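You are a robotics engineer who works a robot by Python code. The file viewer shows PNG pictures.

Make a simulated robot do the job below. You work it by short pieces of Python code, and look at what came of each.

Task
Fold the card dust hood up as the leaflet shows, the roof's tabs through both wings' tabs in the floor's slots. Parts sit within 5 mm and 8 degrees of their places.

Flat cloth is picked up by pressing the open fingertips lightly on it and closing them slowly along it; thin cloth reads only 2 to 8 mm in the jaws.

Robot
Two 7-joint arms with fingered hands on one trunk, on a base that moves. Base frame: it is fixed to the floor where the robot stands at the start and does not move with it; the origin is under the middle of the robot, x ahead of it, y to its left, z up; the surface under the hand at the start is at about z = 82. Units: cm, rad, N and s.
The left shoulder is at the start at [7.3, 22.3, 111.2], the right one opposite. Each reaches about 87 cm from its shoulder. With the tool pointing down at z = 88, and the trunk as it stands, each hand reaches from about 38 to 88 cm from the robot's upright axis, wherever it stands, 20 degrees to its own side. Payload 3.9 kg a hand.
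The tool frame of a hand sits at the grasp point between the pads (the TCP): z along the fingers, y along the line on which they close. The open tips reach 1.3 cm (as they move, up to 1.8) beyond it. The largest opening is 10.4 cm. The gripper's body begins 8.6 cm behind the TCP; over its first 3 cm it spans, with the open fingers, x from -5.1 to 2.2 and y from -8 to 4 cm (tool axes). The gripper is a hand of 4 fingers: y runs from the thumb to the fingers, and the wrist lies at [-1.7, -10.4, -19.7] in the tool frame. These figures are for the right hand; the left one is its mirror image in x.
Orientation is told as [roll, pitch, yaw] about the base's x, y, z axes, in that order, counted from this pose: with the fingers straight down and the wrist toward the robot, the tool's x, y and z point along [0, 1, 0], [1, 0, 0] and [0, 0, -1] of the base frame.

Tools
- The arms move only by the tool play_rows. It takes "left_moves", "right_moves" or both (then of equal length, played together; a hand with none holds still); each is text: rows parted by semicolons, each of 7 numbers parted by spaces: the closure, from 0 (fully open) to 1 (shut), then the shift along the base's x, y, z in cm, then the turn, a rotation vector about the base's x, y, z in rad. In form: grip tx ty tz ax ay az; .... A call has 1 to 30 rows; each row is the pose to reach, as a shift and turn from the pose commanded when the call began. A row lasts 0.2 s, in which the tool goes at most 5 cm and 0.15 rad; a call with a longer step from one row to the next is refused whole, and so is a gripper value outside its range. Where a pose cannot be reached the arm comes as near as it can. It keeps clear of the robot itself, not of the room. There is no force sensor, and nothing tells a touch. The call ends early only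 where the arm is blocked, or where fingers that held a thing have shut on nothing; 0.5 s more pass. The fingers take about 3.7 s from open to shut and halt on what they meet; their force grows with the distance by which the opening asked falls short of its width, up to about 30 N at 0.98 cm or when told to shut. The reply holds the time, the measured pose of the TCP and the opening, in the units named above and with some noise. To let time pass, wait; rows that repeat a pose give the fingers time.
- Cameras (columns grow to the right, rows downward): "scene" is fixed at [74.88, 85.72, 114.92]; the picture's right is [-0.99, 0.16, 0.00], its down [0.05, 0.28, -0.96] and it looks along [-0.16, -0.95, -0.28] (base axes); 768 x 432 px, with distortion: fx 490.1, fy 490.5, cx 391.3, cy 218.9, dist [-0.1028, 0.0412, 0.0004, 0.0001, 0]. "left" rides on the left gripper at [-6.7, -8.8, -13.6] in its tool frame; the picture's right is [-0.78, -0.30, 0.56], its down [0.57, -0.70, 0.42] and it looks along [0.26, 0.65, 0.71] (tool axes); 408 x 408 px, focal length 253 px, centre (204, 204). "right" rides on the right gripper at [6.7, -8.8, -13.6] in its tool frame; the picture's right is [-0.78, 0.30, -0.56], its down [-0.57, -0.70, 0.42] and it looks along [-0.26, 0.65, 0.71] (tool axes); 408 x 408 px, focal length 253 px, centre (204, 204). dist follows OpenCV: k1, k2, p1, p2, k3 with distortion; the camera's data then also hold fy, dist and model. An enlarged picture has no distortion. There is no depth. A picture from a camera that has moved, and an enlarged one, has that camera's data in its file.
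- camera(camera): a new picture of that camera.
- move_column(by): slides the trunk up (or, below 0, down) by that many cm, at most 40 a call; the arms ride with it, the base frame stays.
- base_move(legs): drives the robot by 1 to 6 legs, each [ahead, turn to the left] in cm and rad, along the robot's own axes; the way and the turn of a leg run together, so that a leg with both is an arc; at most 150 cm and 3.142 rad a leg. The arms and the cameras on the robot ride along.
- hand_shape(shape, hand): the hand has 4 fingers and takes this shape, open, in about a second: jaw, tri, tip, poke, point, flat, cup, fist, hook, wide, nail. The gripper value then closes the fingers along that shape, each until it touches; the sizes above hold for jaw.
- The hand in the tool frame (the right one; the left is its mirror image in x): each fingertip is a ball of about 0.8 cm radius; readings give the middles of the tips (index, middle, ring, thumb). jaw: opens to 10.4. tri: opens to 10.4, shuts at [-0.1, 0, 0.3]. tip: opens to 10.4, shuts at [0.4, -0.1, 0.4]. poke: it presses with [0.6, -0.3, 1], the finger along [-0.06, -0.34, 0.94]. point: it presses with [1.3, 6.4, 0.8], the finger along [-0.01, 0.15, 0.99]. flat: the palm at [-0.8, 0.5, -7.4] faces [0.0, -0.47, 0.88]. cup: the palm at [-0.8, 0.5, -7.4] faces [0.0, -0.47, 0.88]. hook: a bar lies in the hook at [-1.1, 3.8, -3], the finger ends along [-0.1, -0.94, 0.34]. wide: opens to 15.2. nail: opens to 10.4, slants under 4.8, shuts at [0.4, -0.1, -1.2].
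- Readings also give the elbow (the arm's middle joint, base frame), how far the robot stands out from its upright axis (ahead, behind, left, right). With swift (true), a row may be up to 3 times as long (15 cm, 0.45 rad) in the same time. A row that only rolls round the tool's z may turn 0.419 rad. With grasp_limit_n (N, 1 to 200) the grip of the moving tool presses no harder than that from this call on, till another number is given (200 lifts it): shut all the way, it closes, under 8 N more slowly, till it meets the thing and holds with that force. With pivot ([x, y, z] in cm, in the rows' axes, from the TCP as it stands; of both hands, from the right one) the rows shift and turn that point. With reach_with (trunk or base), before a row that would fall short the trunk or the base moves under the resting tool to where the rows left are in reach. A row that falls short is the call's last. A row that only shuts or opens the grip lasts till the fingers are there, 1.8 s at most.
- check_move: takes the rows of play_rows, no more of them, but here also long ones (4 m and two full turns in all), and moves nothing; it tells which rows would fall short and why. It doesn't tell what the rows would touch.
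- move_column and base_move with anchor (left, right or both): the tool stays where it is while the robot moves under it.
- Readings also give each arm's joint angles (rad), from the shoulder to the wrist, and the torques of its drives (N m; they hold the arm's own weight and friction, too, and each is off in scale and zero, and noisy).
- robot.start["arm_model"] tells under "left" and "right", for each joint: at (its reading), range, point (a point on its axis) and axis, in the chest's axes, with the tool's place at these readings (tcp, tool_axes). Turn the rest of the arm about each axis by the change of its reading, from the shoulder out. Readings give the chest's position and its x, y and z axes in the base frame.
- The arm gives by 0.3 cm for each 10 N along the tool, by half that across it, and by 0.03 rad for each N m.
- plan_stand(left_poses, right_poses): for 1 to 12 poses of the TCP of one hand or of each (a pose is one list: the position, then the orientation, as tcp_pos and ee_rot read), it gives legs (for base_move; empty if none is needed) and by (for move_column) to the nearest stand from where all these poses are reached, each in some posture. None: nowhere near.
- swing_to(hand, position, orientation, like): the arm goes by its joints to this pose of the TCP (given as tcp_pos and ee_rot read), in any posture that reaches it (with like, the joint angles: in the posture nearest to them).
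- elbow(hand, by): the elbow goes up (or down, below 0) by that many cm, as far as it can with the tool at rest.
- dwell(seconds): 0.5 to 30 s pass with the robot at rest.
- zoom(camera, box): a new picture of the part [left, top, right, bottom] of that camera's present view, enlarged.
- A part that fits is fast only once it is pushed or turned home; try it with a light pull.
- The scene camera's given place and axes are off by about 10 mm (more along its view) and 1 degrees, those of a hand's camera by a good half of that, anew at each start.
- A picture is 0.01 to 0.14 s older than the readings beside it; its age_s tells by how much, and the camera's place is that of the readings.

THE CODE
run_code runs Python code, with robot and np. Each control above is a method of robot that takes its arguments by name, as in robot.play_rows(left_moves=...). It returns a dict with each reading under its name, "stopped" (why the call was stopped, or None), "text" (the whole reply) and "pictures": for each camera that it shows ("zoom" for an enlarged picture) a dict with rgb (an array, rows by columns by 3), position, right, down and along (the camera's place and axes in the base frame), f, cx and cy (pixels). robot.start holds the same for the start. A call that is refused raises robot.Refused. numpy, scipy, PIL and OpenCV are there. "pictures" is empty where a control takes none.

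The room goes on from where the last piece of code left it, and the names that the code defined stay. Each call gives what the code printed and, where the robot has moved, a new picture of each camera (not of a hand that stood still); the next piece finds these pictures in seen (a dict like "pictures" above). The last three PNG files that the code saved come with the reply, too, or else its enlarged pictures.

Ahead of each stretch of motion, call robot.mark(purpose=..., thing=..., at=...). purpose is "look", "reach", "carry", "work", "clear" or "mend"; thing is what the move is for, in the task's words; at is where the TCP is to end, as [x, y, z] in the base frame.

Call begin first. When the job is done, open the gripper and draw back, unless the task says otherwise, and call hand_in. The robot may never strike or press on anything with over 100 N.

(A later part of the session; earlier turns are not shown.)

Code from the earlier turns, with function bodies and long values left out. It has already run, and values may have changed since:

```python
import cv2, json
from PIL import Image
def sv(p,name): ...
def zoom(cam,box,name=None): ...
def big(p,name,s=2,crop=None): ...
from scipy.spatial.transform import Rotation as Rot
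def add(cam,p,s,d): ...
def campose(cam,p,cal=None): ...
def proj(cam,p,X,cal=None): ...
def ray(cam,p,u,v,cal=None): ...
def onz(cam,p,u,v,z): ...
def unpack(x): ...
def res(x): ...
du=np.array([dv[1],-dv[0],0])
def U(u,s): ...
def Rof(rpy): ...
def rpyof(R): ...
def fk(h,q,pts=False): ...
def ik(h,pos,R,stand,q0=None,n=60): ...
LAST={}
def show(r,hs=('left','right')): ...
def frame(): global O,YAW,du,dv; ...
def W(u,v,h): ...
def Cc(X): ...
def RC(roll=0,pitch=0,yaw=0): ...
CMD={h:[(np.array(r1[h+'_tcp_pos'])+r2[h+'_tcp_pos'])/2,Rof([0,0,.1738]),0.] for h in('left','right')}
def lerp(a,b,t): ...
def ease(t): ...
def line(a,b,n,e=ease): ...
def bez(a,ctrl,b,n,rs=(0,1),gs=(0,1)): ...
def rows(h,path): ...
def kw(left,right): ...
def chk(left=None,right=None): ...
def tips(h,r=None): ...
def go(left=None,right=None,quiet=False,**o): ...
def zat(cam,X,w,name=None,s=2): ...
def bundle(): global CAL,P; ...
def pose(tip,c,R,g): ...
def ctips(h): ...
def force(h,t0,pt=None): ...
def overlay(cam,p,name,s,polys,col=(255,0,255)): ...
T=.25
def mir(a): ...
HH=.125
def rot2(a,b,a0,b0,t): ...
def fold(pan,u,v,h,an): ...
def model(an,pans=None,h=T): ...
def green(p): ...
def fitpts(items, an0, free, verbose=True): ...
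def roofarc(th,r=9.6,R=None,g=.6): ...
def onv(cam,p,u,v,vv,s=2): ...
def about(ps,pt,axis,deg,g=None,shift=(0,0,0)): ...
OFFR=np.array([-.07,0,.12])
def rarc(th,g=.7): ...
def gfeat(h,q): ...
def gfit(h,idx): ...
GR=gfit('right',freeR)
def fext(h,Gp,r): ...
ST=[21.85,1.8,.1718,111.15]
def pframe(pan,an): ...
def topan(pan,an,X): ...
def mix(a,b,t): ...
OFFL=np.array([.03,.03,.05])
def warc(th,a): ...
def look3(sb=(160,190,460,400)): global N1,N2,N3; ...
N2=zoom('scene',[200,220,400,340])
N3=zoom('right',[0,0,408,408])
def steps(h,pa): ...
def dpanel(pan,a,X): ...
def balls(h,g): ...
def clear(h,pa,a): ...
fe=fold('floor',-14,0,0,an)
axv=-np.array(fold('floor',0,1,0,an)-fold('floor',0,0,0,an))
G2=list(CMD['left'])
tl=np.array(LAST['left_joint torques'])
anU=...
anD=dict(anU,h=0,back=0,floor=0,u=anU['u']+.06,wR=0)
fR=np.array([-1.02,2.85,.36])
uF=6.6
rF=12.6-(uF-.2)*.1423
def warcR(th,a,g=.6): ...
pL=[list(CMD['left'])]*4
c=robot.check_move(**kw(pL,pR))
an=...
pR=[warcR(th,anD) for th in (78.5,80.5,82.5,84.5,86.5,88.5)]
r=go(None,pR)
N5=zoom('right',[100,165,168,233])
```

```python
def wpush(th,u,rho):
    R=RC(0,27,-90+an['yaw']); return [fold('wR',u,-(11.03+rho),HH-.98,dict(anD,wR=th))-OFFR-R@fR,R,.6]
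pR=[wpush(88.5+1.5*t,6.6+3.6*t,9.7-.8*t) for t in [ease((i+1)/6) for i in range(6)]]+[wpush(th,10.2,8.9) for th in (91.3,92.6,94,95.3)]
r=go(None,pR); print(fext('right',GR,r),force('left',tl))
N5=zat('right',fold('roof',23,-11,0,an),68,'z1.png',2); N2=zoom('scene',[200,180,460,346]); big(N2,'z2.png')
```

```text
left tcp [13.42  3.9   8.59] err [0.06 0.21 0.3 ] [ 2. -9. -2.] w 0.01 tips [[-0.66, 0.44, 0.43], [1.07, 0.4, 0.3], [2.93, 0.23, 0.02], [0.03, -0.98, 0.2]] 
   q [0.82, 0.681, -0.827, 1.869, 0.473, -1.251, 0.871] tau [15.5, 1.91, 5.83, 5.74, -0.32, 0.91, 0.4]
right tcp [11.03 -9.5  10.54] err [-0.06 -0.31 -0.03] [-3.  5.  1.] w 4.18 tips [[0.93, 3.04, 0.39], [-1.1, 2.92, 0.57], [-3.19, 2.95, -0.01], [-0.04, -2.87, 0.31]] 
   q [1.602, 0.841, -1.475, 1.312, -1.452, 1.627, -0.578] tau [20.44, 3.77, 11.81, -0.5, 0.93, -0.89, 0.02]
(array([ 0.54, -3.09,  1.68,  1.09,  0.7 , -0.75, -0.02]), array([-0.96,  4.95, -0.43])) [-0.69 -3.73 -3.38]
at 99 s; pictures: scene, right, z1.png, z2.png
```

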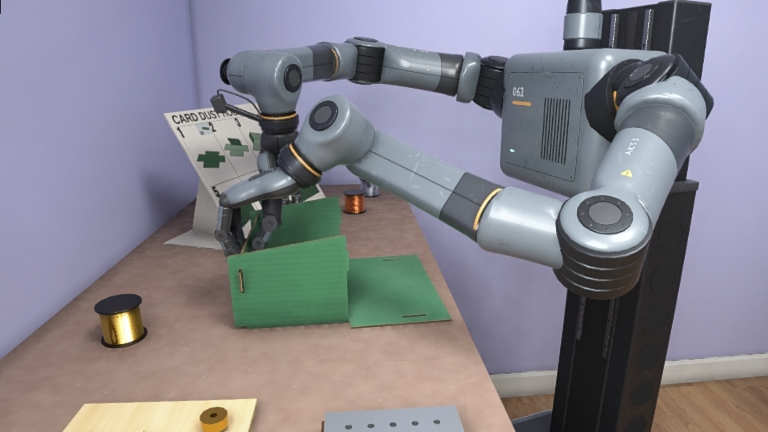

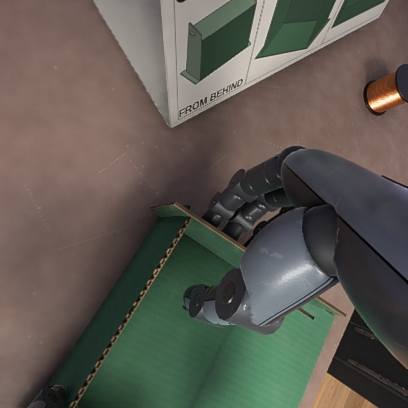

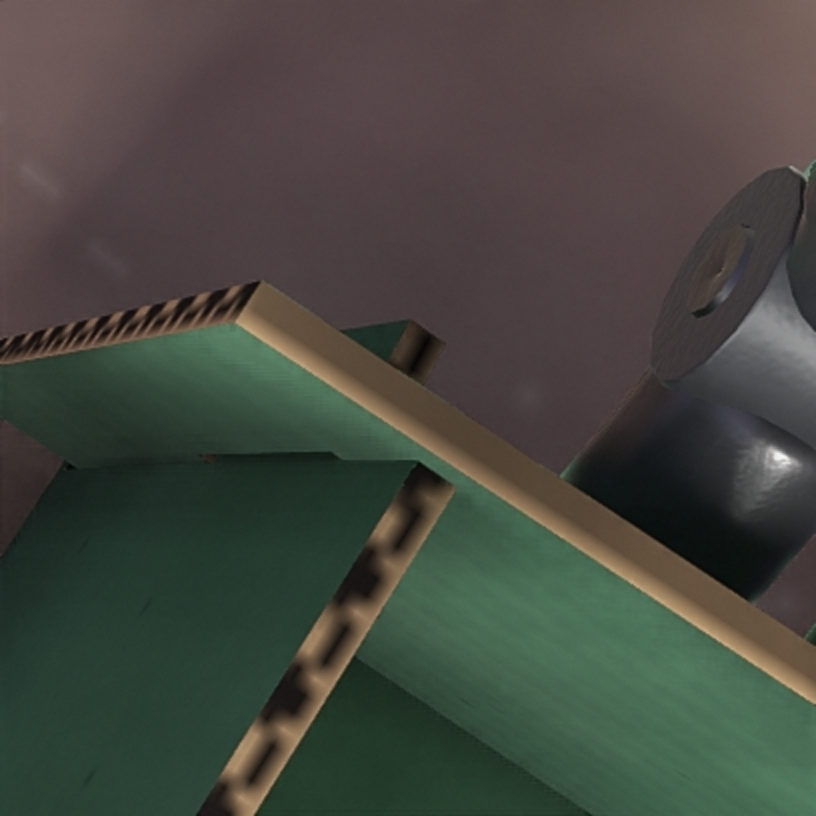

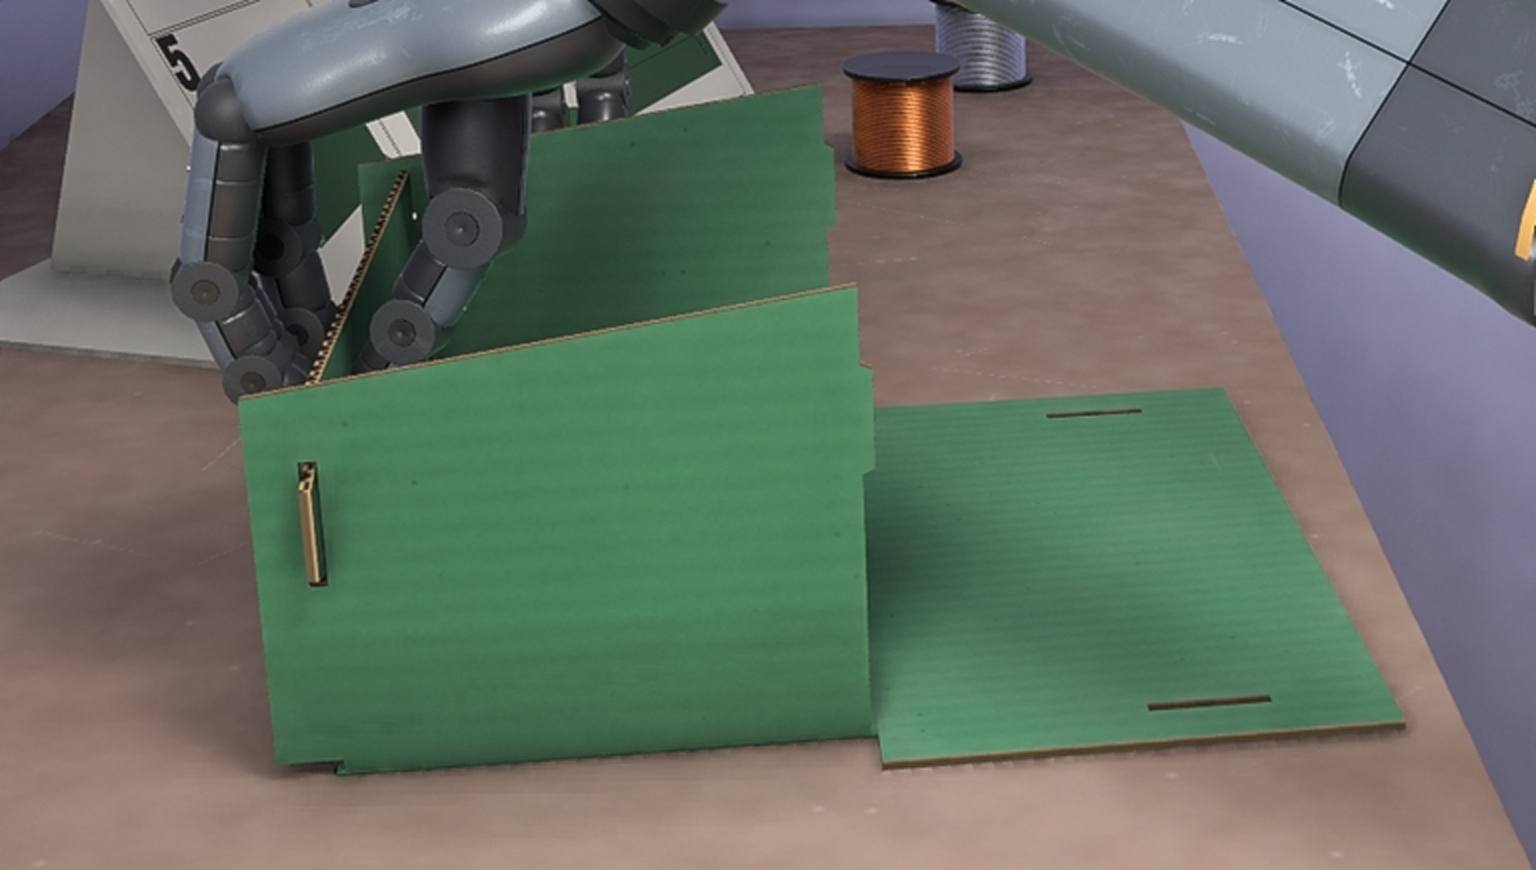

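```python
r=go(None,[wpush(th,10.2,8.9) for th in (96.5,97.7,98.5)]); print(fext('right',GR,r),force('left',tl))
N5a=zat('right',fold('roof',23,-11,0,an),68)
robot.mark(purpose='clear',thing='right wing of the card dust hood',at=list(map(float,wpush(85,10.2,8.9)[0])))
r=go(None,[wpush(th,10.2,8.9) for th in (97,94,90.5,87,85)]); print(fext('right',GR,r),force('left',tl))
N5=zat('right',fold('roof',23,-11,0,an),68); Image.fromarray(cv2.resize(np.hstack([N5a['rgb'],N5['rgb']]),None,fx=2,fy=2)).save('z1.png'); N2=zoom('scene',[200,180,460,346]); big(N2,'z2.png'); N3=zoom('right',[0,0,408,408]); big(N3,'z3.png',3)
```

```text
left tcp [13.41  4.22  8.65] err [0.05 0.53 0.36] [ 6. -7. -1.] w 0.01 tips [[-0.66, 0.44, 0.43], [1.07, 0.4, 0.3], [2.93, 0.23, 0.02], [0.03, -0.98, 0.2]] 
   q [0.82, 0.682, -0.826, 1.869, 0.475, -1.251, 0.869] tau [16.02, -0.89, 4.47, 7.39, 0.37, 1.53, 0.54]
right tcp [11.03 -9.04 10.57] err [-0.03 -0.35  0.  ] [-6.  5. -1.] w 4.31 tips [[0.93, 3.04, 0.39], [-1.04, 3.01, 0.34], [-3.19, 2.95, -0.01], [-0.04, -2.87, 0.31]] 
   q [1.607, 0.826, -1.475, 1.297, -1.452, 1.634, -0.576] tau [21.12, 2.75, 13.1, -1.37, 1.33, -1.79, -0.03]
(array([ 1.13, -4.14,  3.02,  0.23,  1.11, -1.66, -0.07]), array([-0.01,  8.99, -0.24])) [-1.53 -8.25 -3.77]
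left tcp [13.36  3.92  8.73] err [-0.    0.22  0.44] [ 3. -9. -4.] w 0.01 tips [[-0.66, 0.44, 0.43], [1.07, 0.4, 0.3], [3.03, 0.36, 0.01], [0.03, -0.98, 0.2]] 
   q [0.822, 0.679, -0.827, 1.871, 0.475, -1.253, 0.871] tau [15.67, 2.13, 5.91, 4.43, -0.66, 0.51, 0.27]
right tcp [ 11.11 -10.62  10.62] err [-0.05  0.17  0.22] [ 3.  1. -2.] w 4.03 tips [[0.87, 2.76, 0.37], [-1.14, 2.84, 0.4], [-3.21, 2.82, -0.04], [-0.04, -2.87, 0.31]] 
   q [1.614, 0.885, -1.503, 1.349, -1.435, 1.604, -0.586] tau [18.64, 6.39, 10.38, -1.8, 0.4, 0.22, 0.09]
(array([-1.03, -0.35,  0.22, -0.05,  0.17,  0.37,  0.05]), array([-1.4 , -0.83, -0.43])) [ 0.2  -1.55 -3.92]
at 101 s; pictures: scene, right, z1.png, z2.png, z3.png
```

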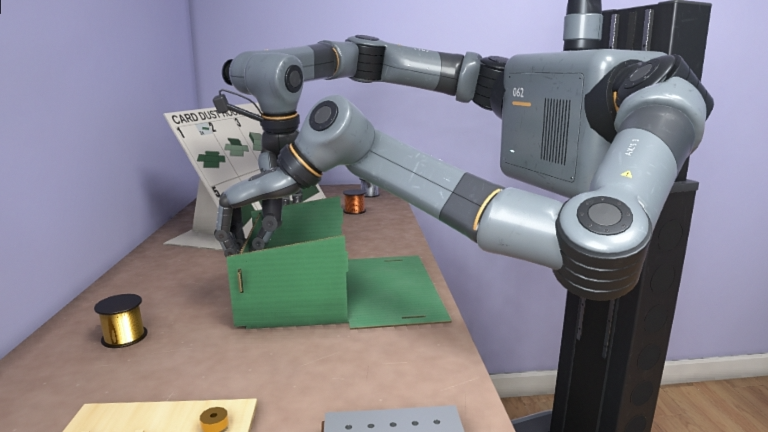

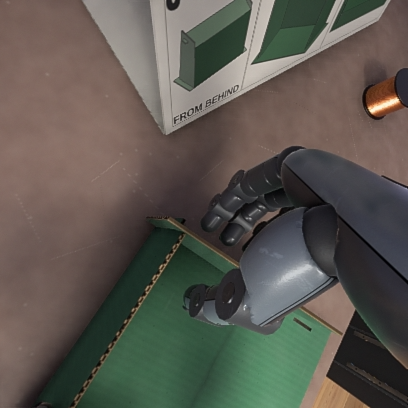

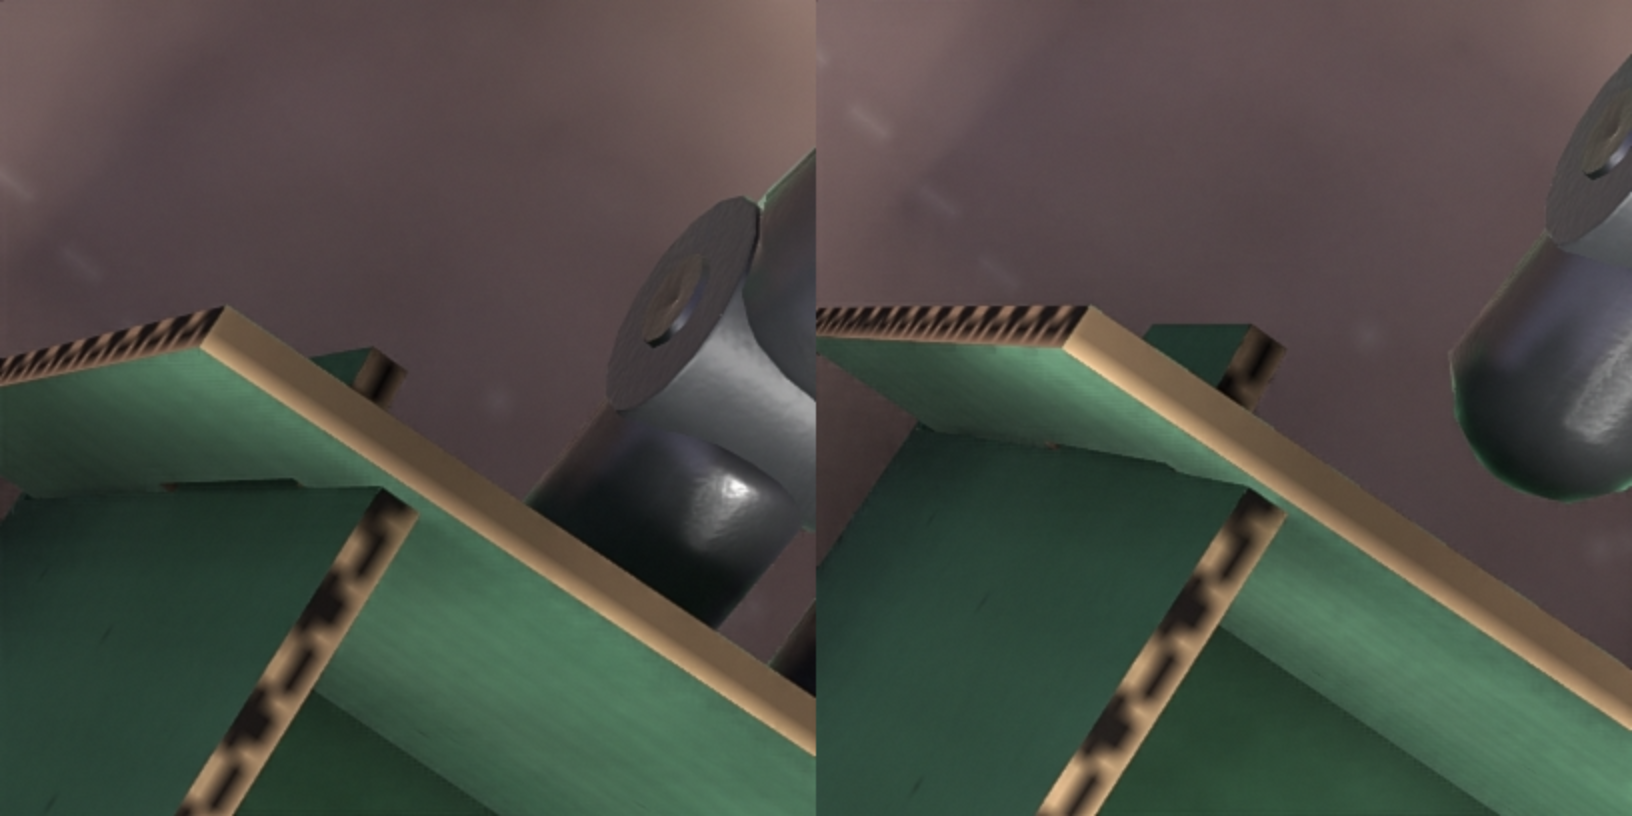

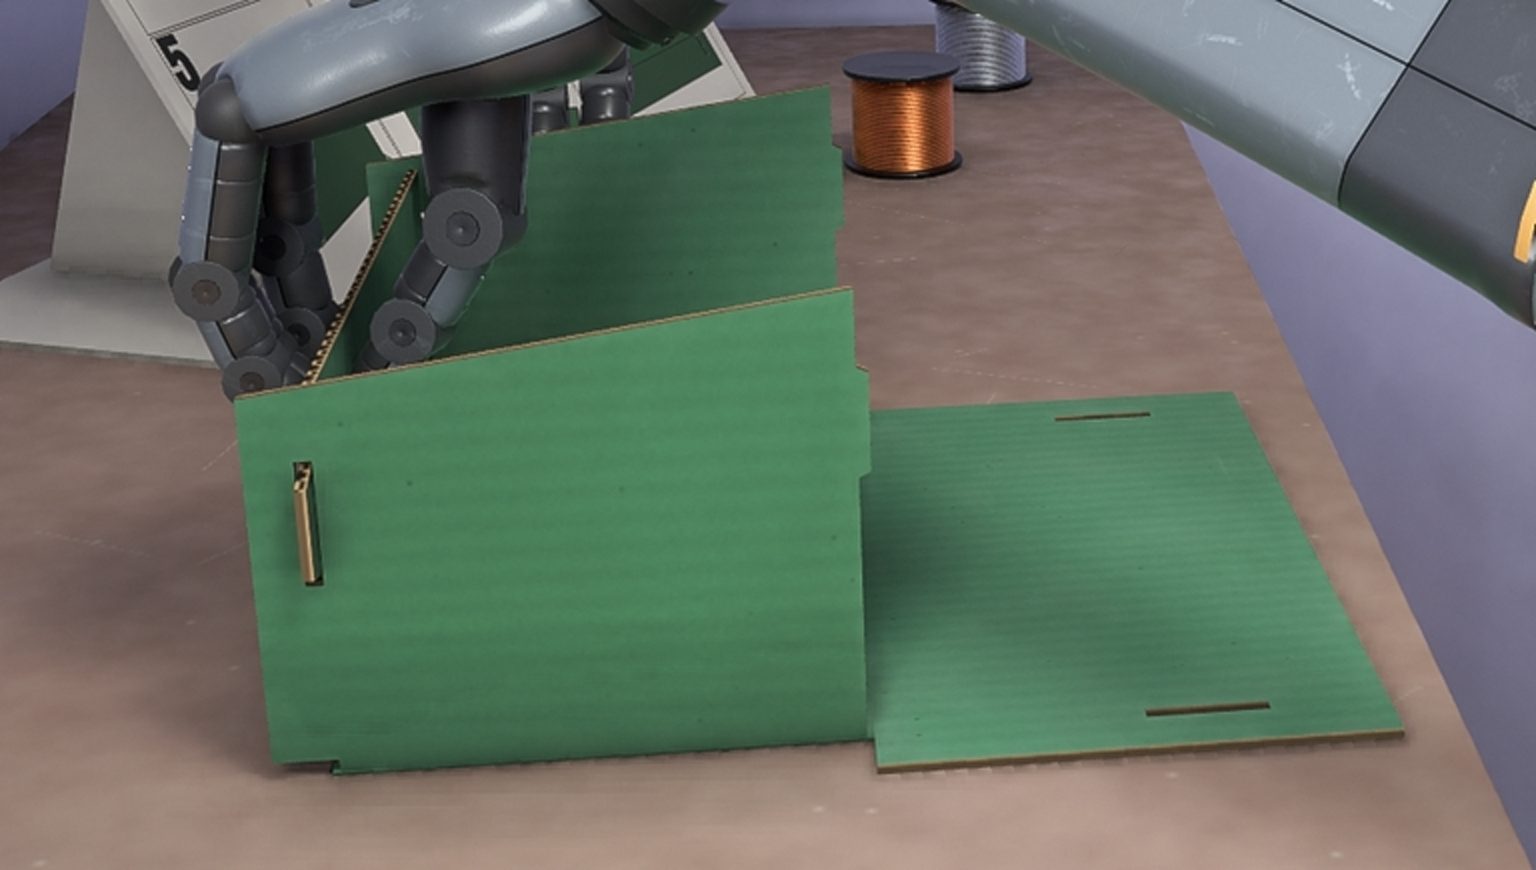

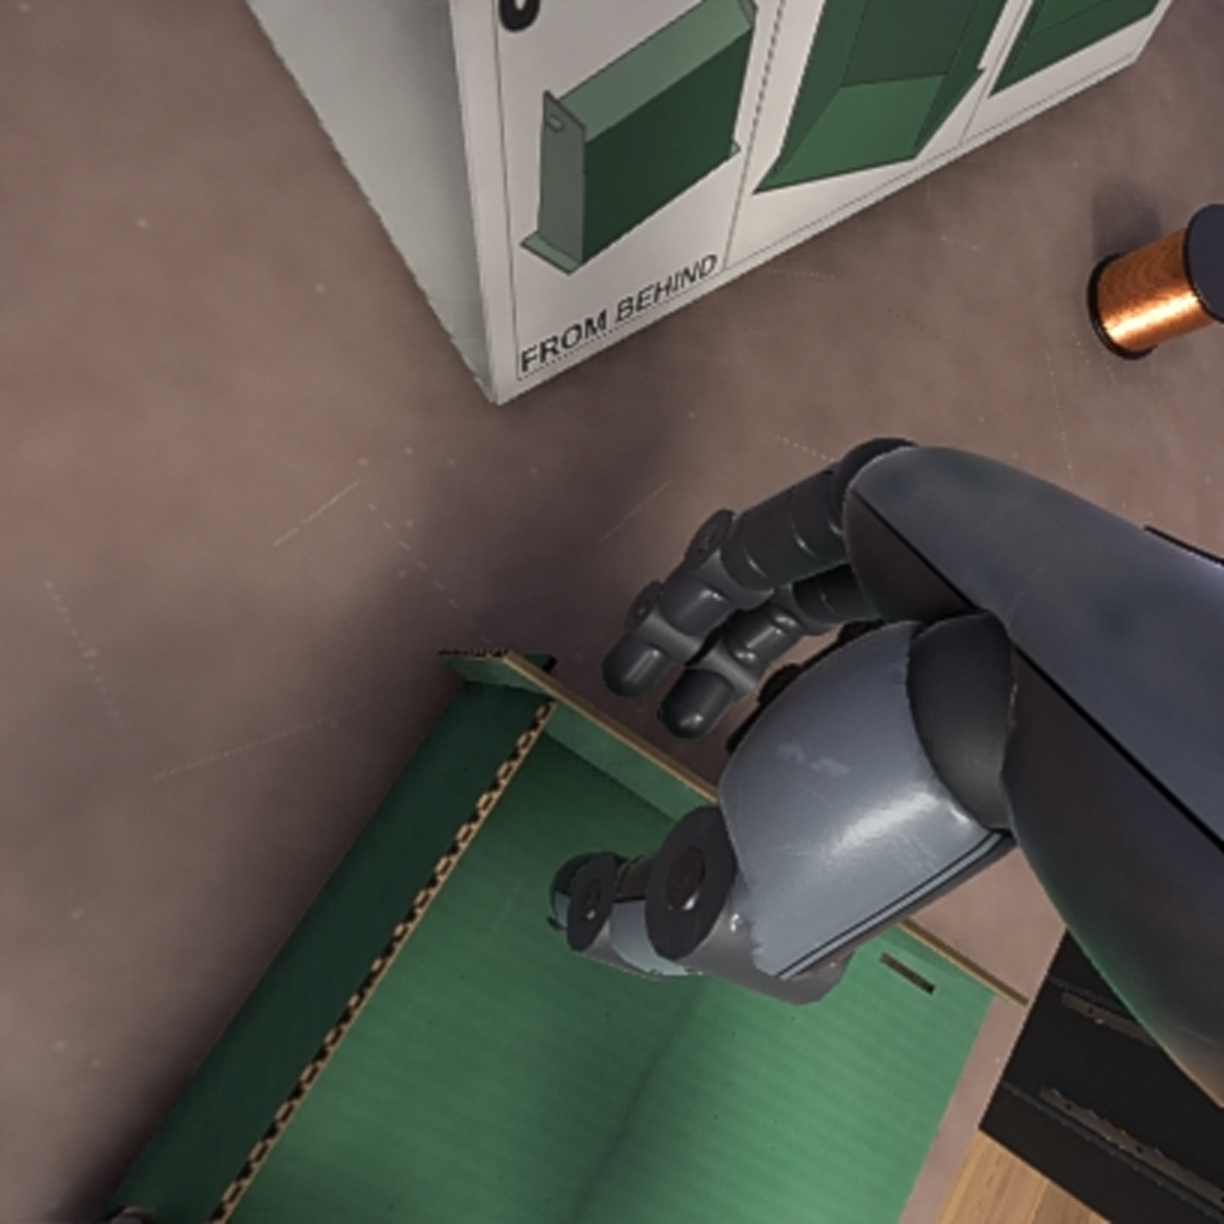

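```python
an=fitpts([('scene',N2,2,'wL',(15.52,21.45,0),(234,400)),('scene',N2,2,'wL',(.2,23.63,0),(852,290)),('scene',N2,2,'wL',(15.52,11.42,0),(272,764)),('scene',N2,2,'floor',(0,12.85,T),(877,765)),('scene',N2,2,'floor',(-14,12.85,T),(1404,729)),('scene',N2,2,'floor',(-14,-12.85,T),(1232,391)),('scene',N2,2,'wR',(15.52,-21.45,T),(366,165)),('scene',N2,2,'wR',(.2,-23.63,T),(830,87))],dict(an,wR=90.05,h=0,back=0,floor=0),['u','v','yaw'])
pinL=topan('roof',an,CMD['left'][0]); aH=dict(an,u=0,v=0,yaw=0)
b=[fold('roof',*pinL,aH)+[0,0,.2],Rot.from_euler('z',-an['yaw'],degrees=True).as_matrix()@CMD['left'][1],1.]
robot.mark(purpose='carry',thing='card dust hood',at=list(map(float,b[0])))
r=go(line(CMD['left'],b,4)+[[b[0],b[1],.68]],None)
N2=zoom('scene',[200,180,460,346]); big(N2,'z2.png')
```

```text
{'u': -0.689, 'v': -0.596, 'yaw': 1.738, 'roof': 90.1, 'h': 0, 'back': 0, 'floor': 0, 'wL': 90.05, 'wR': 90.05} res [-0.27 -0.47  0.52 -0.64 -0.07 -0.31  0.25  0.24  0.28  1.02 -0.24  0.8  -0.28 -0.76 -0.4  -1.49]
left tcp [14.29  4.07  8.48] err [ 0.12  0.21 -0.01] [4. 0. 1.] w 3.39 tips [[-0.91, 2.42, 0.41], [1.13, 2.4, 0.45], [3.17, 2.55, 0.03], [0.03, -2.56, 0.31]] 
   q [0.84, 0.675, -0.826, 1.834, 0.51, -1.229, 0.833] tau [17.6, 3.47, 7.61, 4.89, -1.33, 0.65, 0.28]
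right tcp [ 11.12 -10.72  10.56] err [-0.04  0.07  0.16] [ 3.  3. -2.] w 4.07 tips [[0.92, 2.88, 0.41], [-1.14, 2.84, 0.4], [-3.21, 2.82, -0.04], [-0.04, -2.87, 0.31]] 
   q [1.613, 0.887, -1.503, 1.351, -1.435, 1.606, -0.586] tau [18.72, 6.46, 9.75, -0.61, 0.34, 0.22, 0.05]
at 104 s; pictures: scene, left, z2.png
```

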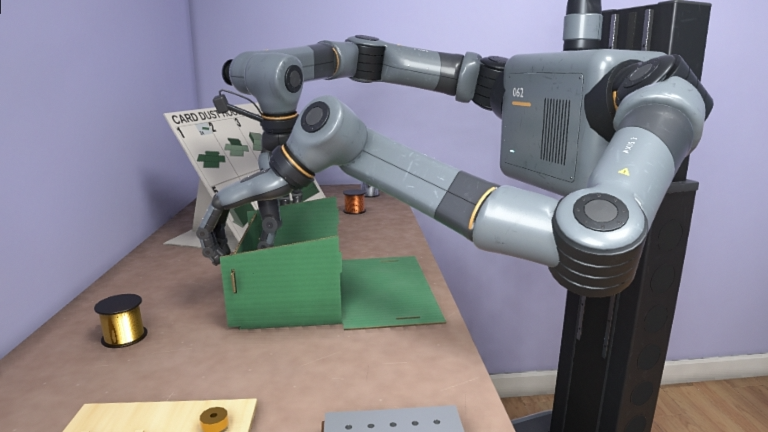

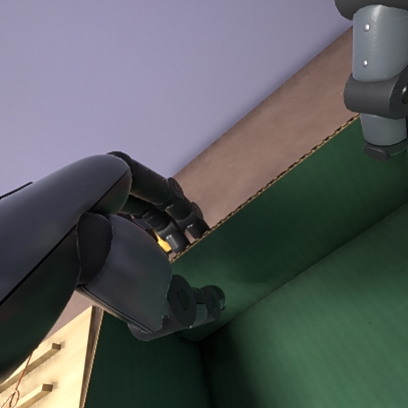

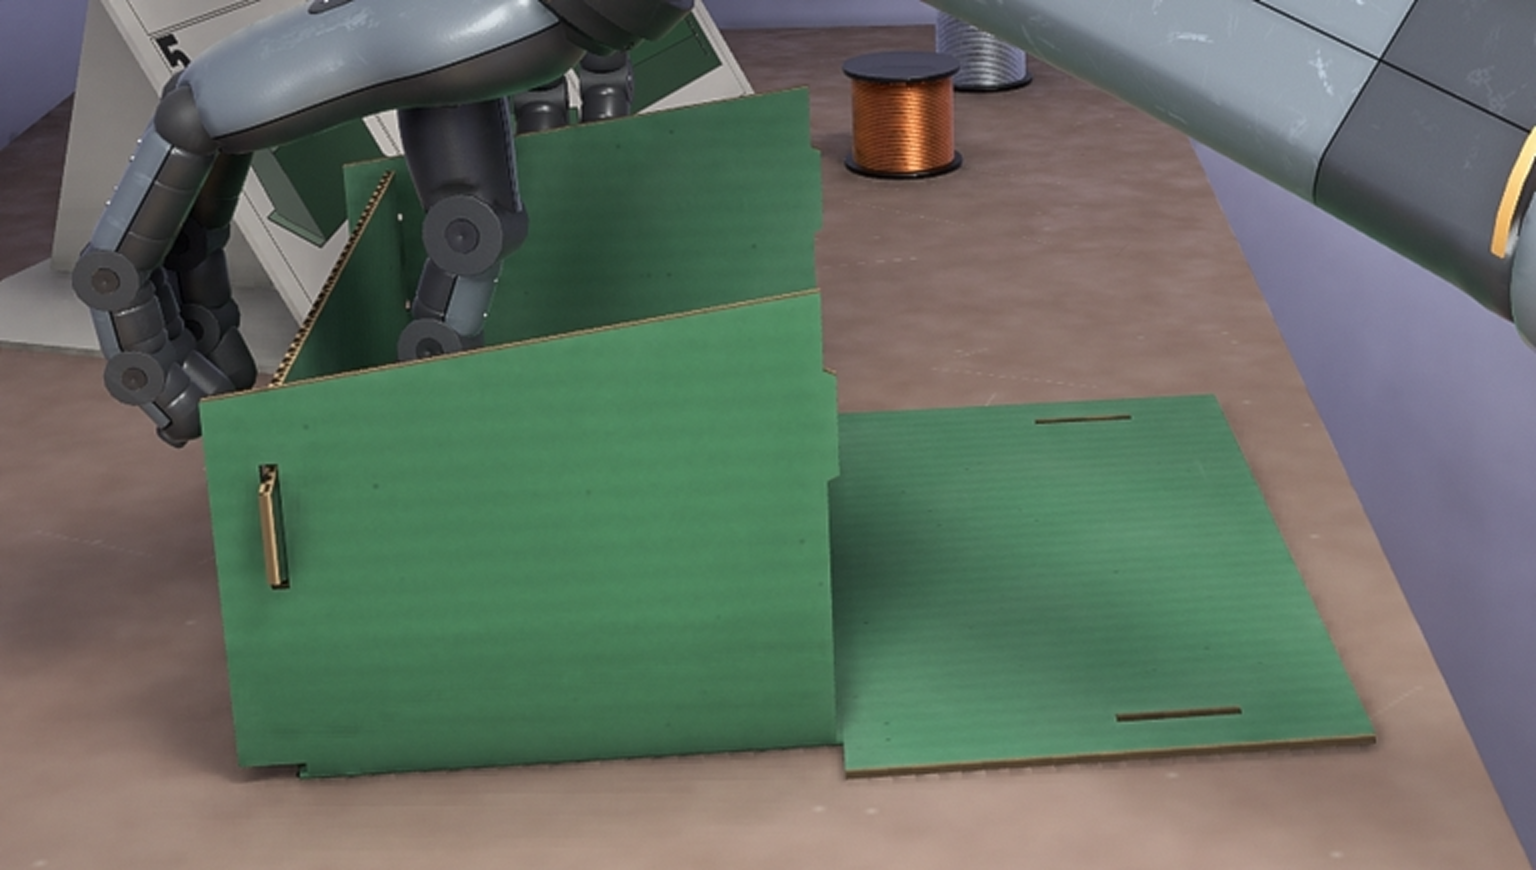

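```python
an=fitpts([('scene',N2,2,'wL',(15.52,21.45,0),(199,403)),('scene',N2,2,'wL',(.2,23.63,0),(819,293)),('scene',N2,2,'wL',(15.52,11.42,0),(239,767)),('scene',N2,2,'floor',(0,12.85,T),(845,770)),('scene',N2,2,'floor',(-14,12.85,T),(1376,735)),('scene',N2,2,'floor',(-14,-12.85,T),(1214,394)),('scene',N2,2,'wR',(15.52,-21.45,T),(343,166)),('scene',N2,2,'wR',(.2,-23.63,T),(808,88))],an,['u','v','yaw'])
iL=np.array([-1.22,5.92,.36]); Rp=RC(18,5,-74)
pin=[fold('floor',-12.5,2.5,.25+.85-.5,an)-OFFL-Rp@iL,Rp,0.]
def barc(b,gap=0,g=.6):
    rho=np.interp(b,[0,90],[8.6,7.7]); R=RC(0,np.interp(b,[0,90],[5,-15]),an['yaw'])
    return [fold('roof',14.03+rho,-4.3,HH-.98-gap,dict(an,back=b))-OFFR-R@fR,R,g]
pre=barc(0,1.3)
l0=CMD['left'][0]; c0=CMD['right'][0]
pL=bez(CMD['left'],[l0+[0,0,8],l0+[-3,0,10],pin[0]+[2,-2,22],pin[0]+[0,0,9]],pin,26,rs=(.25,.92),gs=(.2,.55))
pR=[list(CMD['right'])]*7+bez(CMD['right'],[c0+[0,-.5,7],c0+[0,-1,7],pre[0]+[0,-1,10],pre[0]+[0,0,8]],pre,23,rs=(.12,.9))
print(steps('left',pL),steps('right',pR)); print(clear('left',pL,an)); print(clear('right',pR,an))
chk(pL,pR)
arc=[barc(b) for b in range(0,91,10)]
chk(pL[1::2]+[pin]*12,pR[1::2]+arc)
print(ik('left',pin[0],pin[1],ST,LAST['left_joint angles'])); print(ik('right',arc[-1][0],arc[-1][1],ST,[1.7,.8,-1.6,1.7,-2.2,1.3,-1.4]))
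body=[((3.6,6,0),.9),((3.7,6.2,-4.5),1.2),((3.9,3.5,-8.8),1.4),((3.9,0,-10.8),1.6),((3.6,-3.5,-12.8),1.8),((1.7,-7,-15),3.6),((1.7,-10.4,-19.7),6.5),((0,-6,0),1.),((-1.2,5.9,.36),.85)]
print([round(min(dpanel(k,dict(an,back=b),pin[0]+Rp@np.array(x))-rr for k in('roof','wL','wR','back') for b in range(0,91,5)),1) for x,rr in body])
```

```text
{'u': 0.076, 'v': -0.429, 'yaw': 1.476, 'roof': 90.1, 'h': 0, 'back': 0, 'floor': 0, 'wL': 90.05, 'wR': 90.05} res [-0.26 -0.65  0.73 -0.56 -0.25 -0.08  0.33  0.16 -0.04  0.89 -0.4   0.77 -0.15 -0.57 -0.16 -1.14]
(np.float64(2.9215400511923417), 0.11580250565895475) (np.float64(1.1912609663037677), 0.14002235553390532)
[ 1.1  1.1  1.2  1.2  1.5  2.4  3.2  4.1  5.1  5.7  5.2  4.9  5.8  7.3  6.7  6.2  6.5  7.5  7.7  5.7  3.8  2.2  1.   0.1 -0.4 -0.5]
[1.  1.  1.  1.  1.  1.  1.  1.  1.1 1.1 1.2 1.3 1.8 2.4 2.9 3.4 3.8 4.2 4.4 4.5 4.4 4.2 3.5 2.8 2.  1.5 1.4 1.4 1.4 1.4]
left hand would fall short: row 16, 17, 18, 19, 20, 21, 22, 23, 24 (row 16: joint 4, 6 at its end (1 is at the shoulder); short by 0.4 cm and 0.017 rad; another posture of the arm reaches the last pose; with reach_with the robot looks for a place from which the rows are in reach)
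left fingertips at the last pose, as now bent (base frame): [[58.1, 20.6, 82.9], [60.0, 20.9, 83.5], [61.9, 21.1, 84.5], [57.9, 25.6, 83.7]]
right fingertips at the last pose, as now bent (base frame): [[87.1, 10.8, 90.6], [86.9, 8.8, 90.6], [86.8, 6.7, 91.0], [81.2, 10.1, 91.2]]
left hand would fall short: row 8, 9, 10, 11, 12 (row 8: joint 4, 6 at its end (1 is at the shoulder); short by 0.3 cm and 0.017 rad; another posture of the arm reaches the last pose; with reach_with the robot looks for a place from which the rows are in reach)
left fingertips at the last pose, as now bent (base frame): [[58.1, 20.6, 82.9], [60.0, 20.9, 83.5], [61.9, 21.1, 84.5], [57.9, 25.6, 83.7]]
right fingertips at the last pose, as now bent (base frame): [[63.1, 12.0, 97.0], [62.9, 10.0, 97.0], [62.7, 7.9, 97.4], [57.4, 11.2, 95.6]]
(array([ 0.13,  1.38, -0.45,  2.48,  1.18, -0.94, -0.53]), np.float64(5.672059006002571), np.float64(0.1207573350597516), array([[ 26.1 ,  18.12, 111.16],
       [ 25.17,  25.  , 111.18],
       [ 24.22,  33.47, 109.56],
       [ 24.83,  53.37, 104.84],
       [ 34.14,  47.14, 103.27],
       [ 54.17,  34.01, 102.34],
       [ 56.26,  31.8 ,  97.75]]))
(array([ 2.3 ,  0.62, -1.73,  2.18, -1.81,  1.47, -0.9 ]), np.float64(1.6042626665492003e-14), np.float64(0.0), array([[ 31.35, -12.14, 111.16],
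       [ 33.88, -17.73, 114.43],
       [ 40.11, -17.68, 120.46],
       [ 55.16, -14.67, 134.  ],
       [ 54.31,  -4.38, 129.38],
       [ 44.99,  10.26, 112.82],
       [ 49.33,  10.04, 109.43]]))
[np.float64(6.6), np.float64(6.2), np.float64(1.7), np.float64(0.7), np.float64(1.8), np.float64(3.7), np.float64(5.4), np.float64(2.7), np.float64(7.6)]
at 104 s; pictures: scene
```

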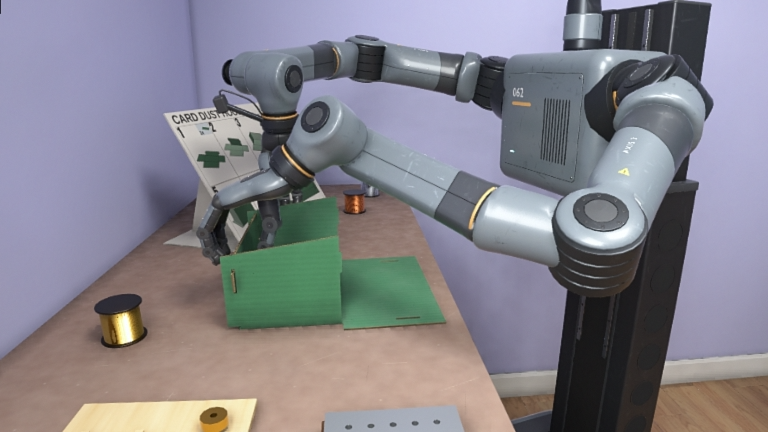

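```python
def pinpose(roll,pitch,yaw,v,u=-12.6):
    R=RC(roll,pitch,yaw); return [fold('floor',u,v,.25+.85-.5,an)-OFFL-R@iL,R,0.]
for prm in [(18,5,-74,2.5),(18,5,-65,2.5),(22,3,-74,2.5),(15,3,-65,0),(15,3,-60,2.5),(22,0,-80,6),(20,0,-70,8)]:
    p=pinpose(*prm); cl=min(dpanel(k,dict(an,back=b),p[0]+p[1]@np.array(x))-rr for k in('roof','wL') for b in range(60,91,5) for x,rr in body)
    out=[]
    for dz in (10,15,20):
        q,ep,er,ps=ik('left',p[0],p[1],[ST[0],ST[1],ST[2],111.15+dz],[.3,1,-.5,2.2,1.2,-1.2,-.3]); out.append((dz,round(q[3],2),round(ep,1)))
    print(prm,round(cl,1),Cc(p[0]+p[1]@[0,-6,0]),np.array(out).ravel())
```

```text
(18, 5, -74, 2.5) 0.8 [-14.86  13.36   2.31] [10.    2.42  0.   15.    2.3   0.   20.    2.16  0.  ]
(18, 5, -65, 2.5) 1.6 [-16.65  12.86   2.31] [10.    2.46  0.   15.    2.33  0.   20.    2.19  0.  ]
(22, 3, -74, 2.5) 1.8 [-14.92  13.39   1.96] [10.    2.43  0.   15.    2.31  0.   20.    2.17  0.  ]
(15, 3, -65, 0) 1.3 [-16.58  10.43   1.84] [10.    2.44  0.   15.    2.32  0.   20.    2.18  0.  ]
(15, 3, -60, 2.5) 1.7 [-17.61  12.53   1.84] [10.    2.46  0.   15.    2.33  0.   20.    2.19  0.  ]
(22, 0, -80, 6) 0.6 [-13.79  17.12   1.34] [10.    2.35  0.   15.    2.24  0.   20.    2.1   0.  ]
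(20, 0, -70, 8) -0.7 [-15.87  18.76   1.31] [10.    2.38  0.   15.    2.27  0.   20.    2.13  0.  ]
at 104 s; pictures: none, as the robot has not moved
```

```python
pin=pinpose(19,4,-66,2.0)
for h in CMD: print(clear(h,[[CMD[h][0]+[0,0,z],CMD[h][1],CMD[h][2]] for z in range(6)],an))
robot.mark(purpose='reach',thing='floor of the card dust hood',at=list(map(float,pin[0])))
z0=LAST['chest position'][2]
r=robot.move_column(by=16); show(r); print(r['chest position'],r['trunk travel left (down, up)'])
for h in CMD:
    CMD[h][0]=CMD[h][0]+[0,0,16]; print(np.array(r[h+'_tcp_pos'])-CMD[h][0])
ST[3]+=16
l0=CMD['left'][0]; c0=CMD['right'][0]
pL=bez(CMD['left'],[l0+[-8,0,-5],pin[0]+[2,-2,14],pin[0]+[0,0,6]],pin,20,rs=(0,.8),gs=(0,.3))
pR=[list(CMD['right'])]*5+bez(CMD['right'],[pre[0]+[0,-1,13],pre[0]+[0,0,7]],pre,21,rs=(0,.85))
print(steps('left',pL),steps('right',pR)); print(clear('left',pL,an)); print(clear('right',pR,an))
chk(pL,pR); chk(pL[1::2]+[pin]*13,pR[1::2]+arc)
```

```text
[1.1 1.1 1.1 1.2 1.6 2.2]
[1.  1.  1.  1.1 1.5 2.1]
t 106.0 stopped None
left [85.42, 17.3, 106.28] [0.004, -0.174, -0.121] w 3.37 tips [[-0.91, 2.42, 0.41], [1.13, 2.4, 0.45], [3.17, 2.55, 0.03], [0.03, -2.56, 0.31]] 
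   q [0.846, 0.682, -0.84, 1.833, 0.513, -1.218, 0.843] tau [17.94, 3.83, 7.99, 5.19, -1.22, 0.54, 0.15]
right [81.17, 2.97, 108.27] [-0.003, 0.474, -1.617] w 4.07 tips [[0.92, 2.88, 0.41], [-1.14, 2.84, 0.4], [-3.21, 2.82, -0.04], [-0.04, -2.87, 0.31]] 
   q [1.611, 0.885, -1.503, 1.351, -1.436, 1.602, -0.586] tau [19.5, 7.0, 10.63, -1.15, 0.51, 0.23, 0.04]
[21.97, 1.91, 127.1] [-72.5, 21.5]
[ 0.18  0.1  -0.14]
[ 0.02  0.15 -0.06]
(np.float64(3.5719672252660257), 0.11262547118151474) (np.float64(1.3897439716226803), 0.14044693464801009)
[12.6 12.3 11.4 10.2  8.7  6.9  5.8  6.1  7.6  7.1  7.3  8.3  6.7  4.8  3.2  1.8  0.8  0.1 -0.4 -0.5]
[12.4 12.4 12.4 12.4 12.4 12.4 12.2 11.8 11.4 10.8 10.2  9.4  8.6  7.8  6.9  6.   4.9  3.9  2.9  2.1  1.6  1.4  1.4  1.4  1.4  1.4]
every row is in reach
left fingertips at the last pose, as now bent (base frame): [[57.6, 20.1, 82.8], [59.4, 20.6, 83.4], [61.2, 21.1, 84.5], [56.7, 25.0, 83.5]]
right fingertips at the last pose, as now bent (base frame): [[87.0, 10.9, 90.7], [86.8, 8.9, 90.7], [86.7, 6.8, 91.1], [81.2, 10.2, 91.3]]
every row is in reach
left fingertips at the last pose, as now bent (base frame): [[57.6, 20.1, 82.8], [59.4, 20.6, 83.4], [61.2, 21.1, 84.5], [56.7, 25.0, 83.5]]
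right fingertips at the last pose, as now bent (base frame): [[63.1, 12.0, 97.1], [62.9, 10.0, 97.1], [62.7, 7.9, 97.4], [57.4, 11.3, 95.7]]
at 106 s; pictures: scene, right, left
```

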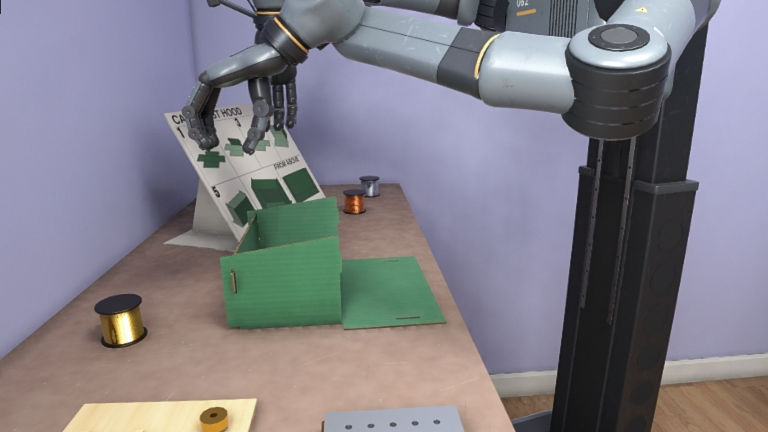

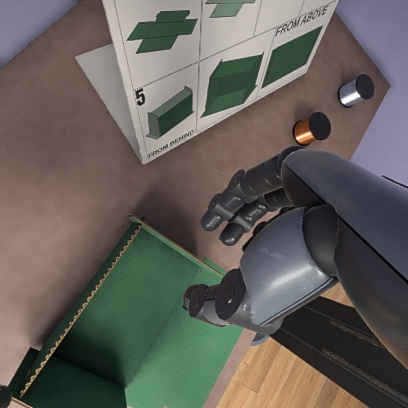

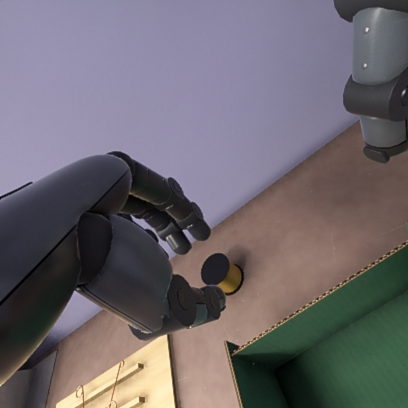

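```python
pin[0]=pin[0]+[0,0,.1]
pL=bez(CMD['left'],[l0+[-8,0,-5],pin[0]+[2,-2,14],pin[0]+[0,0,6]],pin,20,rs=(0,.8),gs=(0,.3))
r=go(pL,pR); print(ctips('left'),ctips('right')); look3((200,180,480,346))
```

```text
left tcp [-13.98   6.98   1.97] err [0.05 0.   0.17] [-14.  -5.  -4.] w 9.38 tips [[-1.19, 5.94, 0.29], [1.04, 5.9, 0.47], [3.52, 6.04, 0.12], [0.06, -6.01, 0.08]] 
   q [0.25, 1.269, -1.143, 2.302, 0.438, -0.557, -0.152] tau [5.76, 5.83, 3.29, 4.92, -0.36, 0.06, 0.09]
right tcp [13.51 -3.24  9.39] err [-0.2   0.11  0.17] [-0. -2. -3.] w 4.07 tips [[0.92, 2.88, 0.41], [-1.14, 2.84, 0.4], [-3.21, 2.82, -0.04], [-0.04, -2.87, 0.31]] 
   q [1.508, 0.581, -1.716, 1.255, -2.012, 0.997, -1.691] tau [19.99, 6.99, 9.24, -0.96, -0.12, -0.16, 0.09]
[[-12.55   1.17   0.98]
 [-10.57   2.06   1.54]
 [ -8.44   2.77   2.67]
 [-16.32  12.51   2.25]] [[16.33 -2.26  8.74]
 [16.33 -4.32  8.75]
 [16.4  -6.39  9.19]
 [10.63 -3.35  9.33]]
at 112 s; pictures: scene, right, left, z1.png, z2.png, z3.png
```

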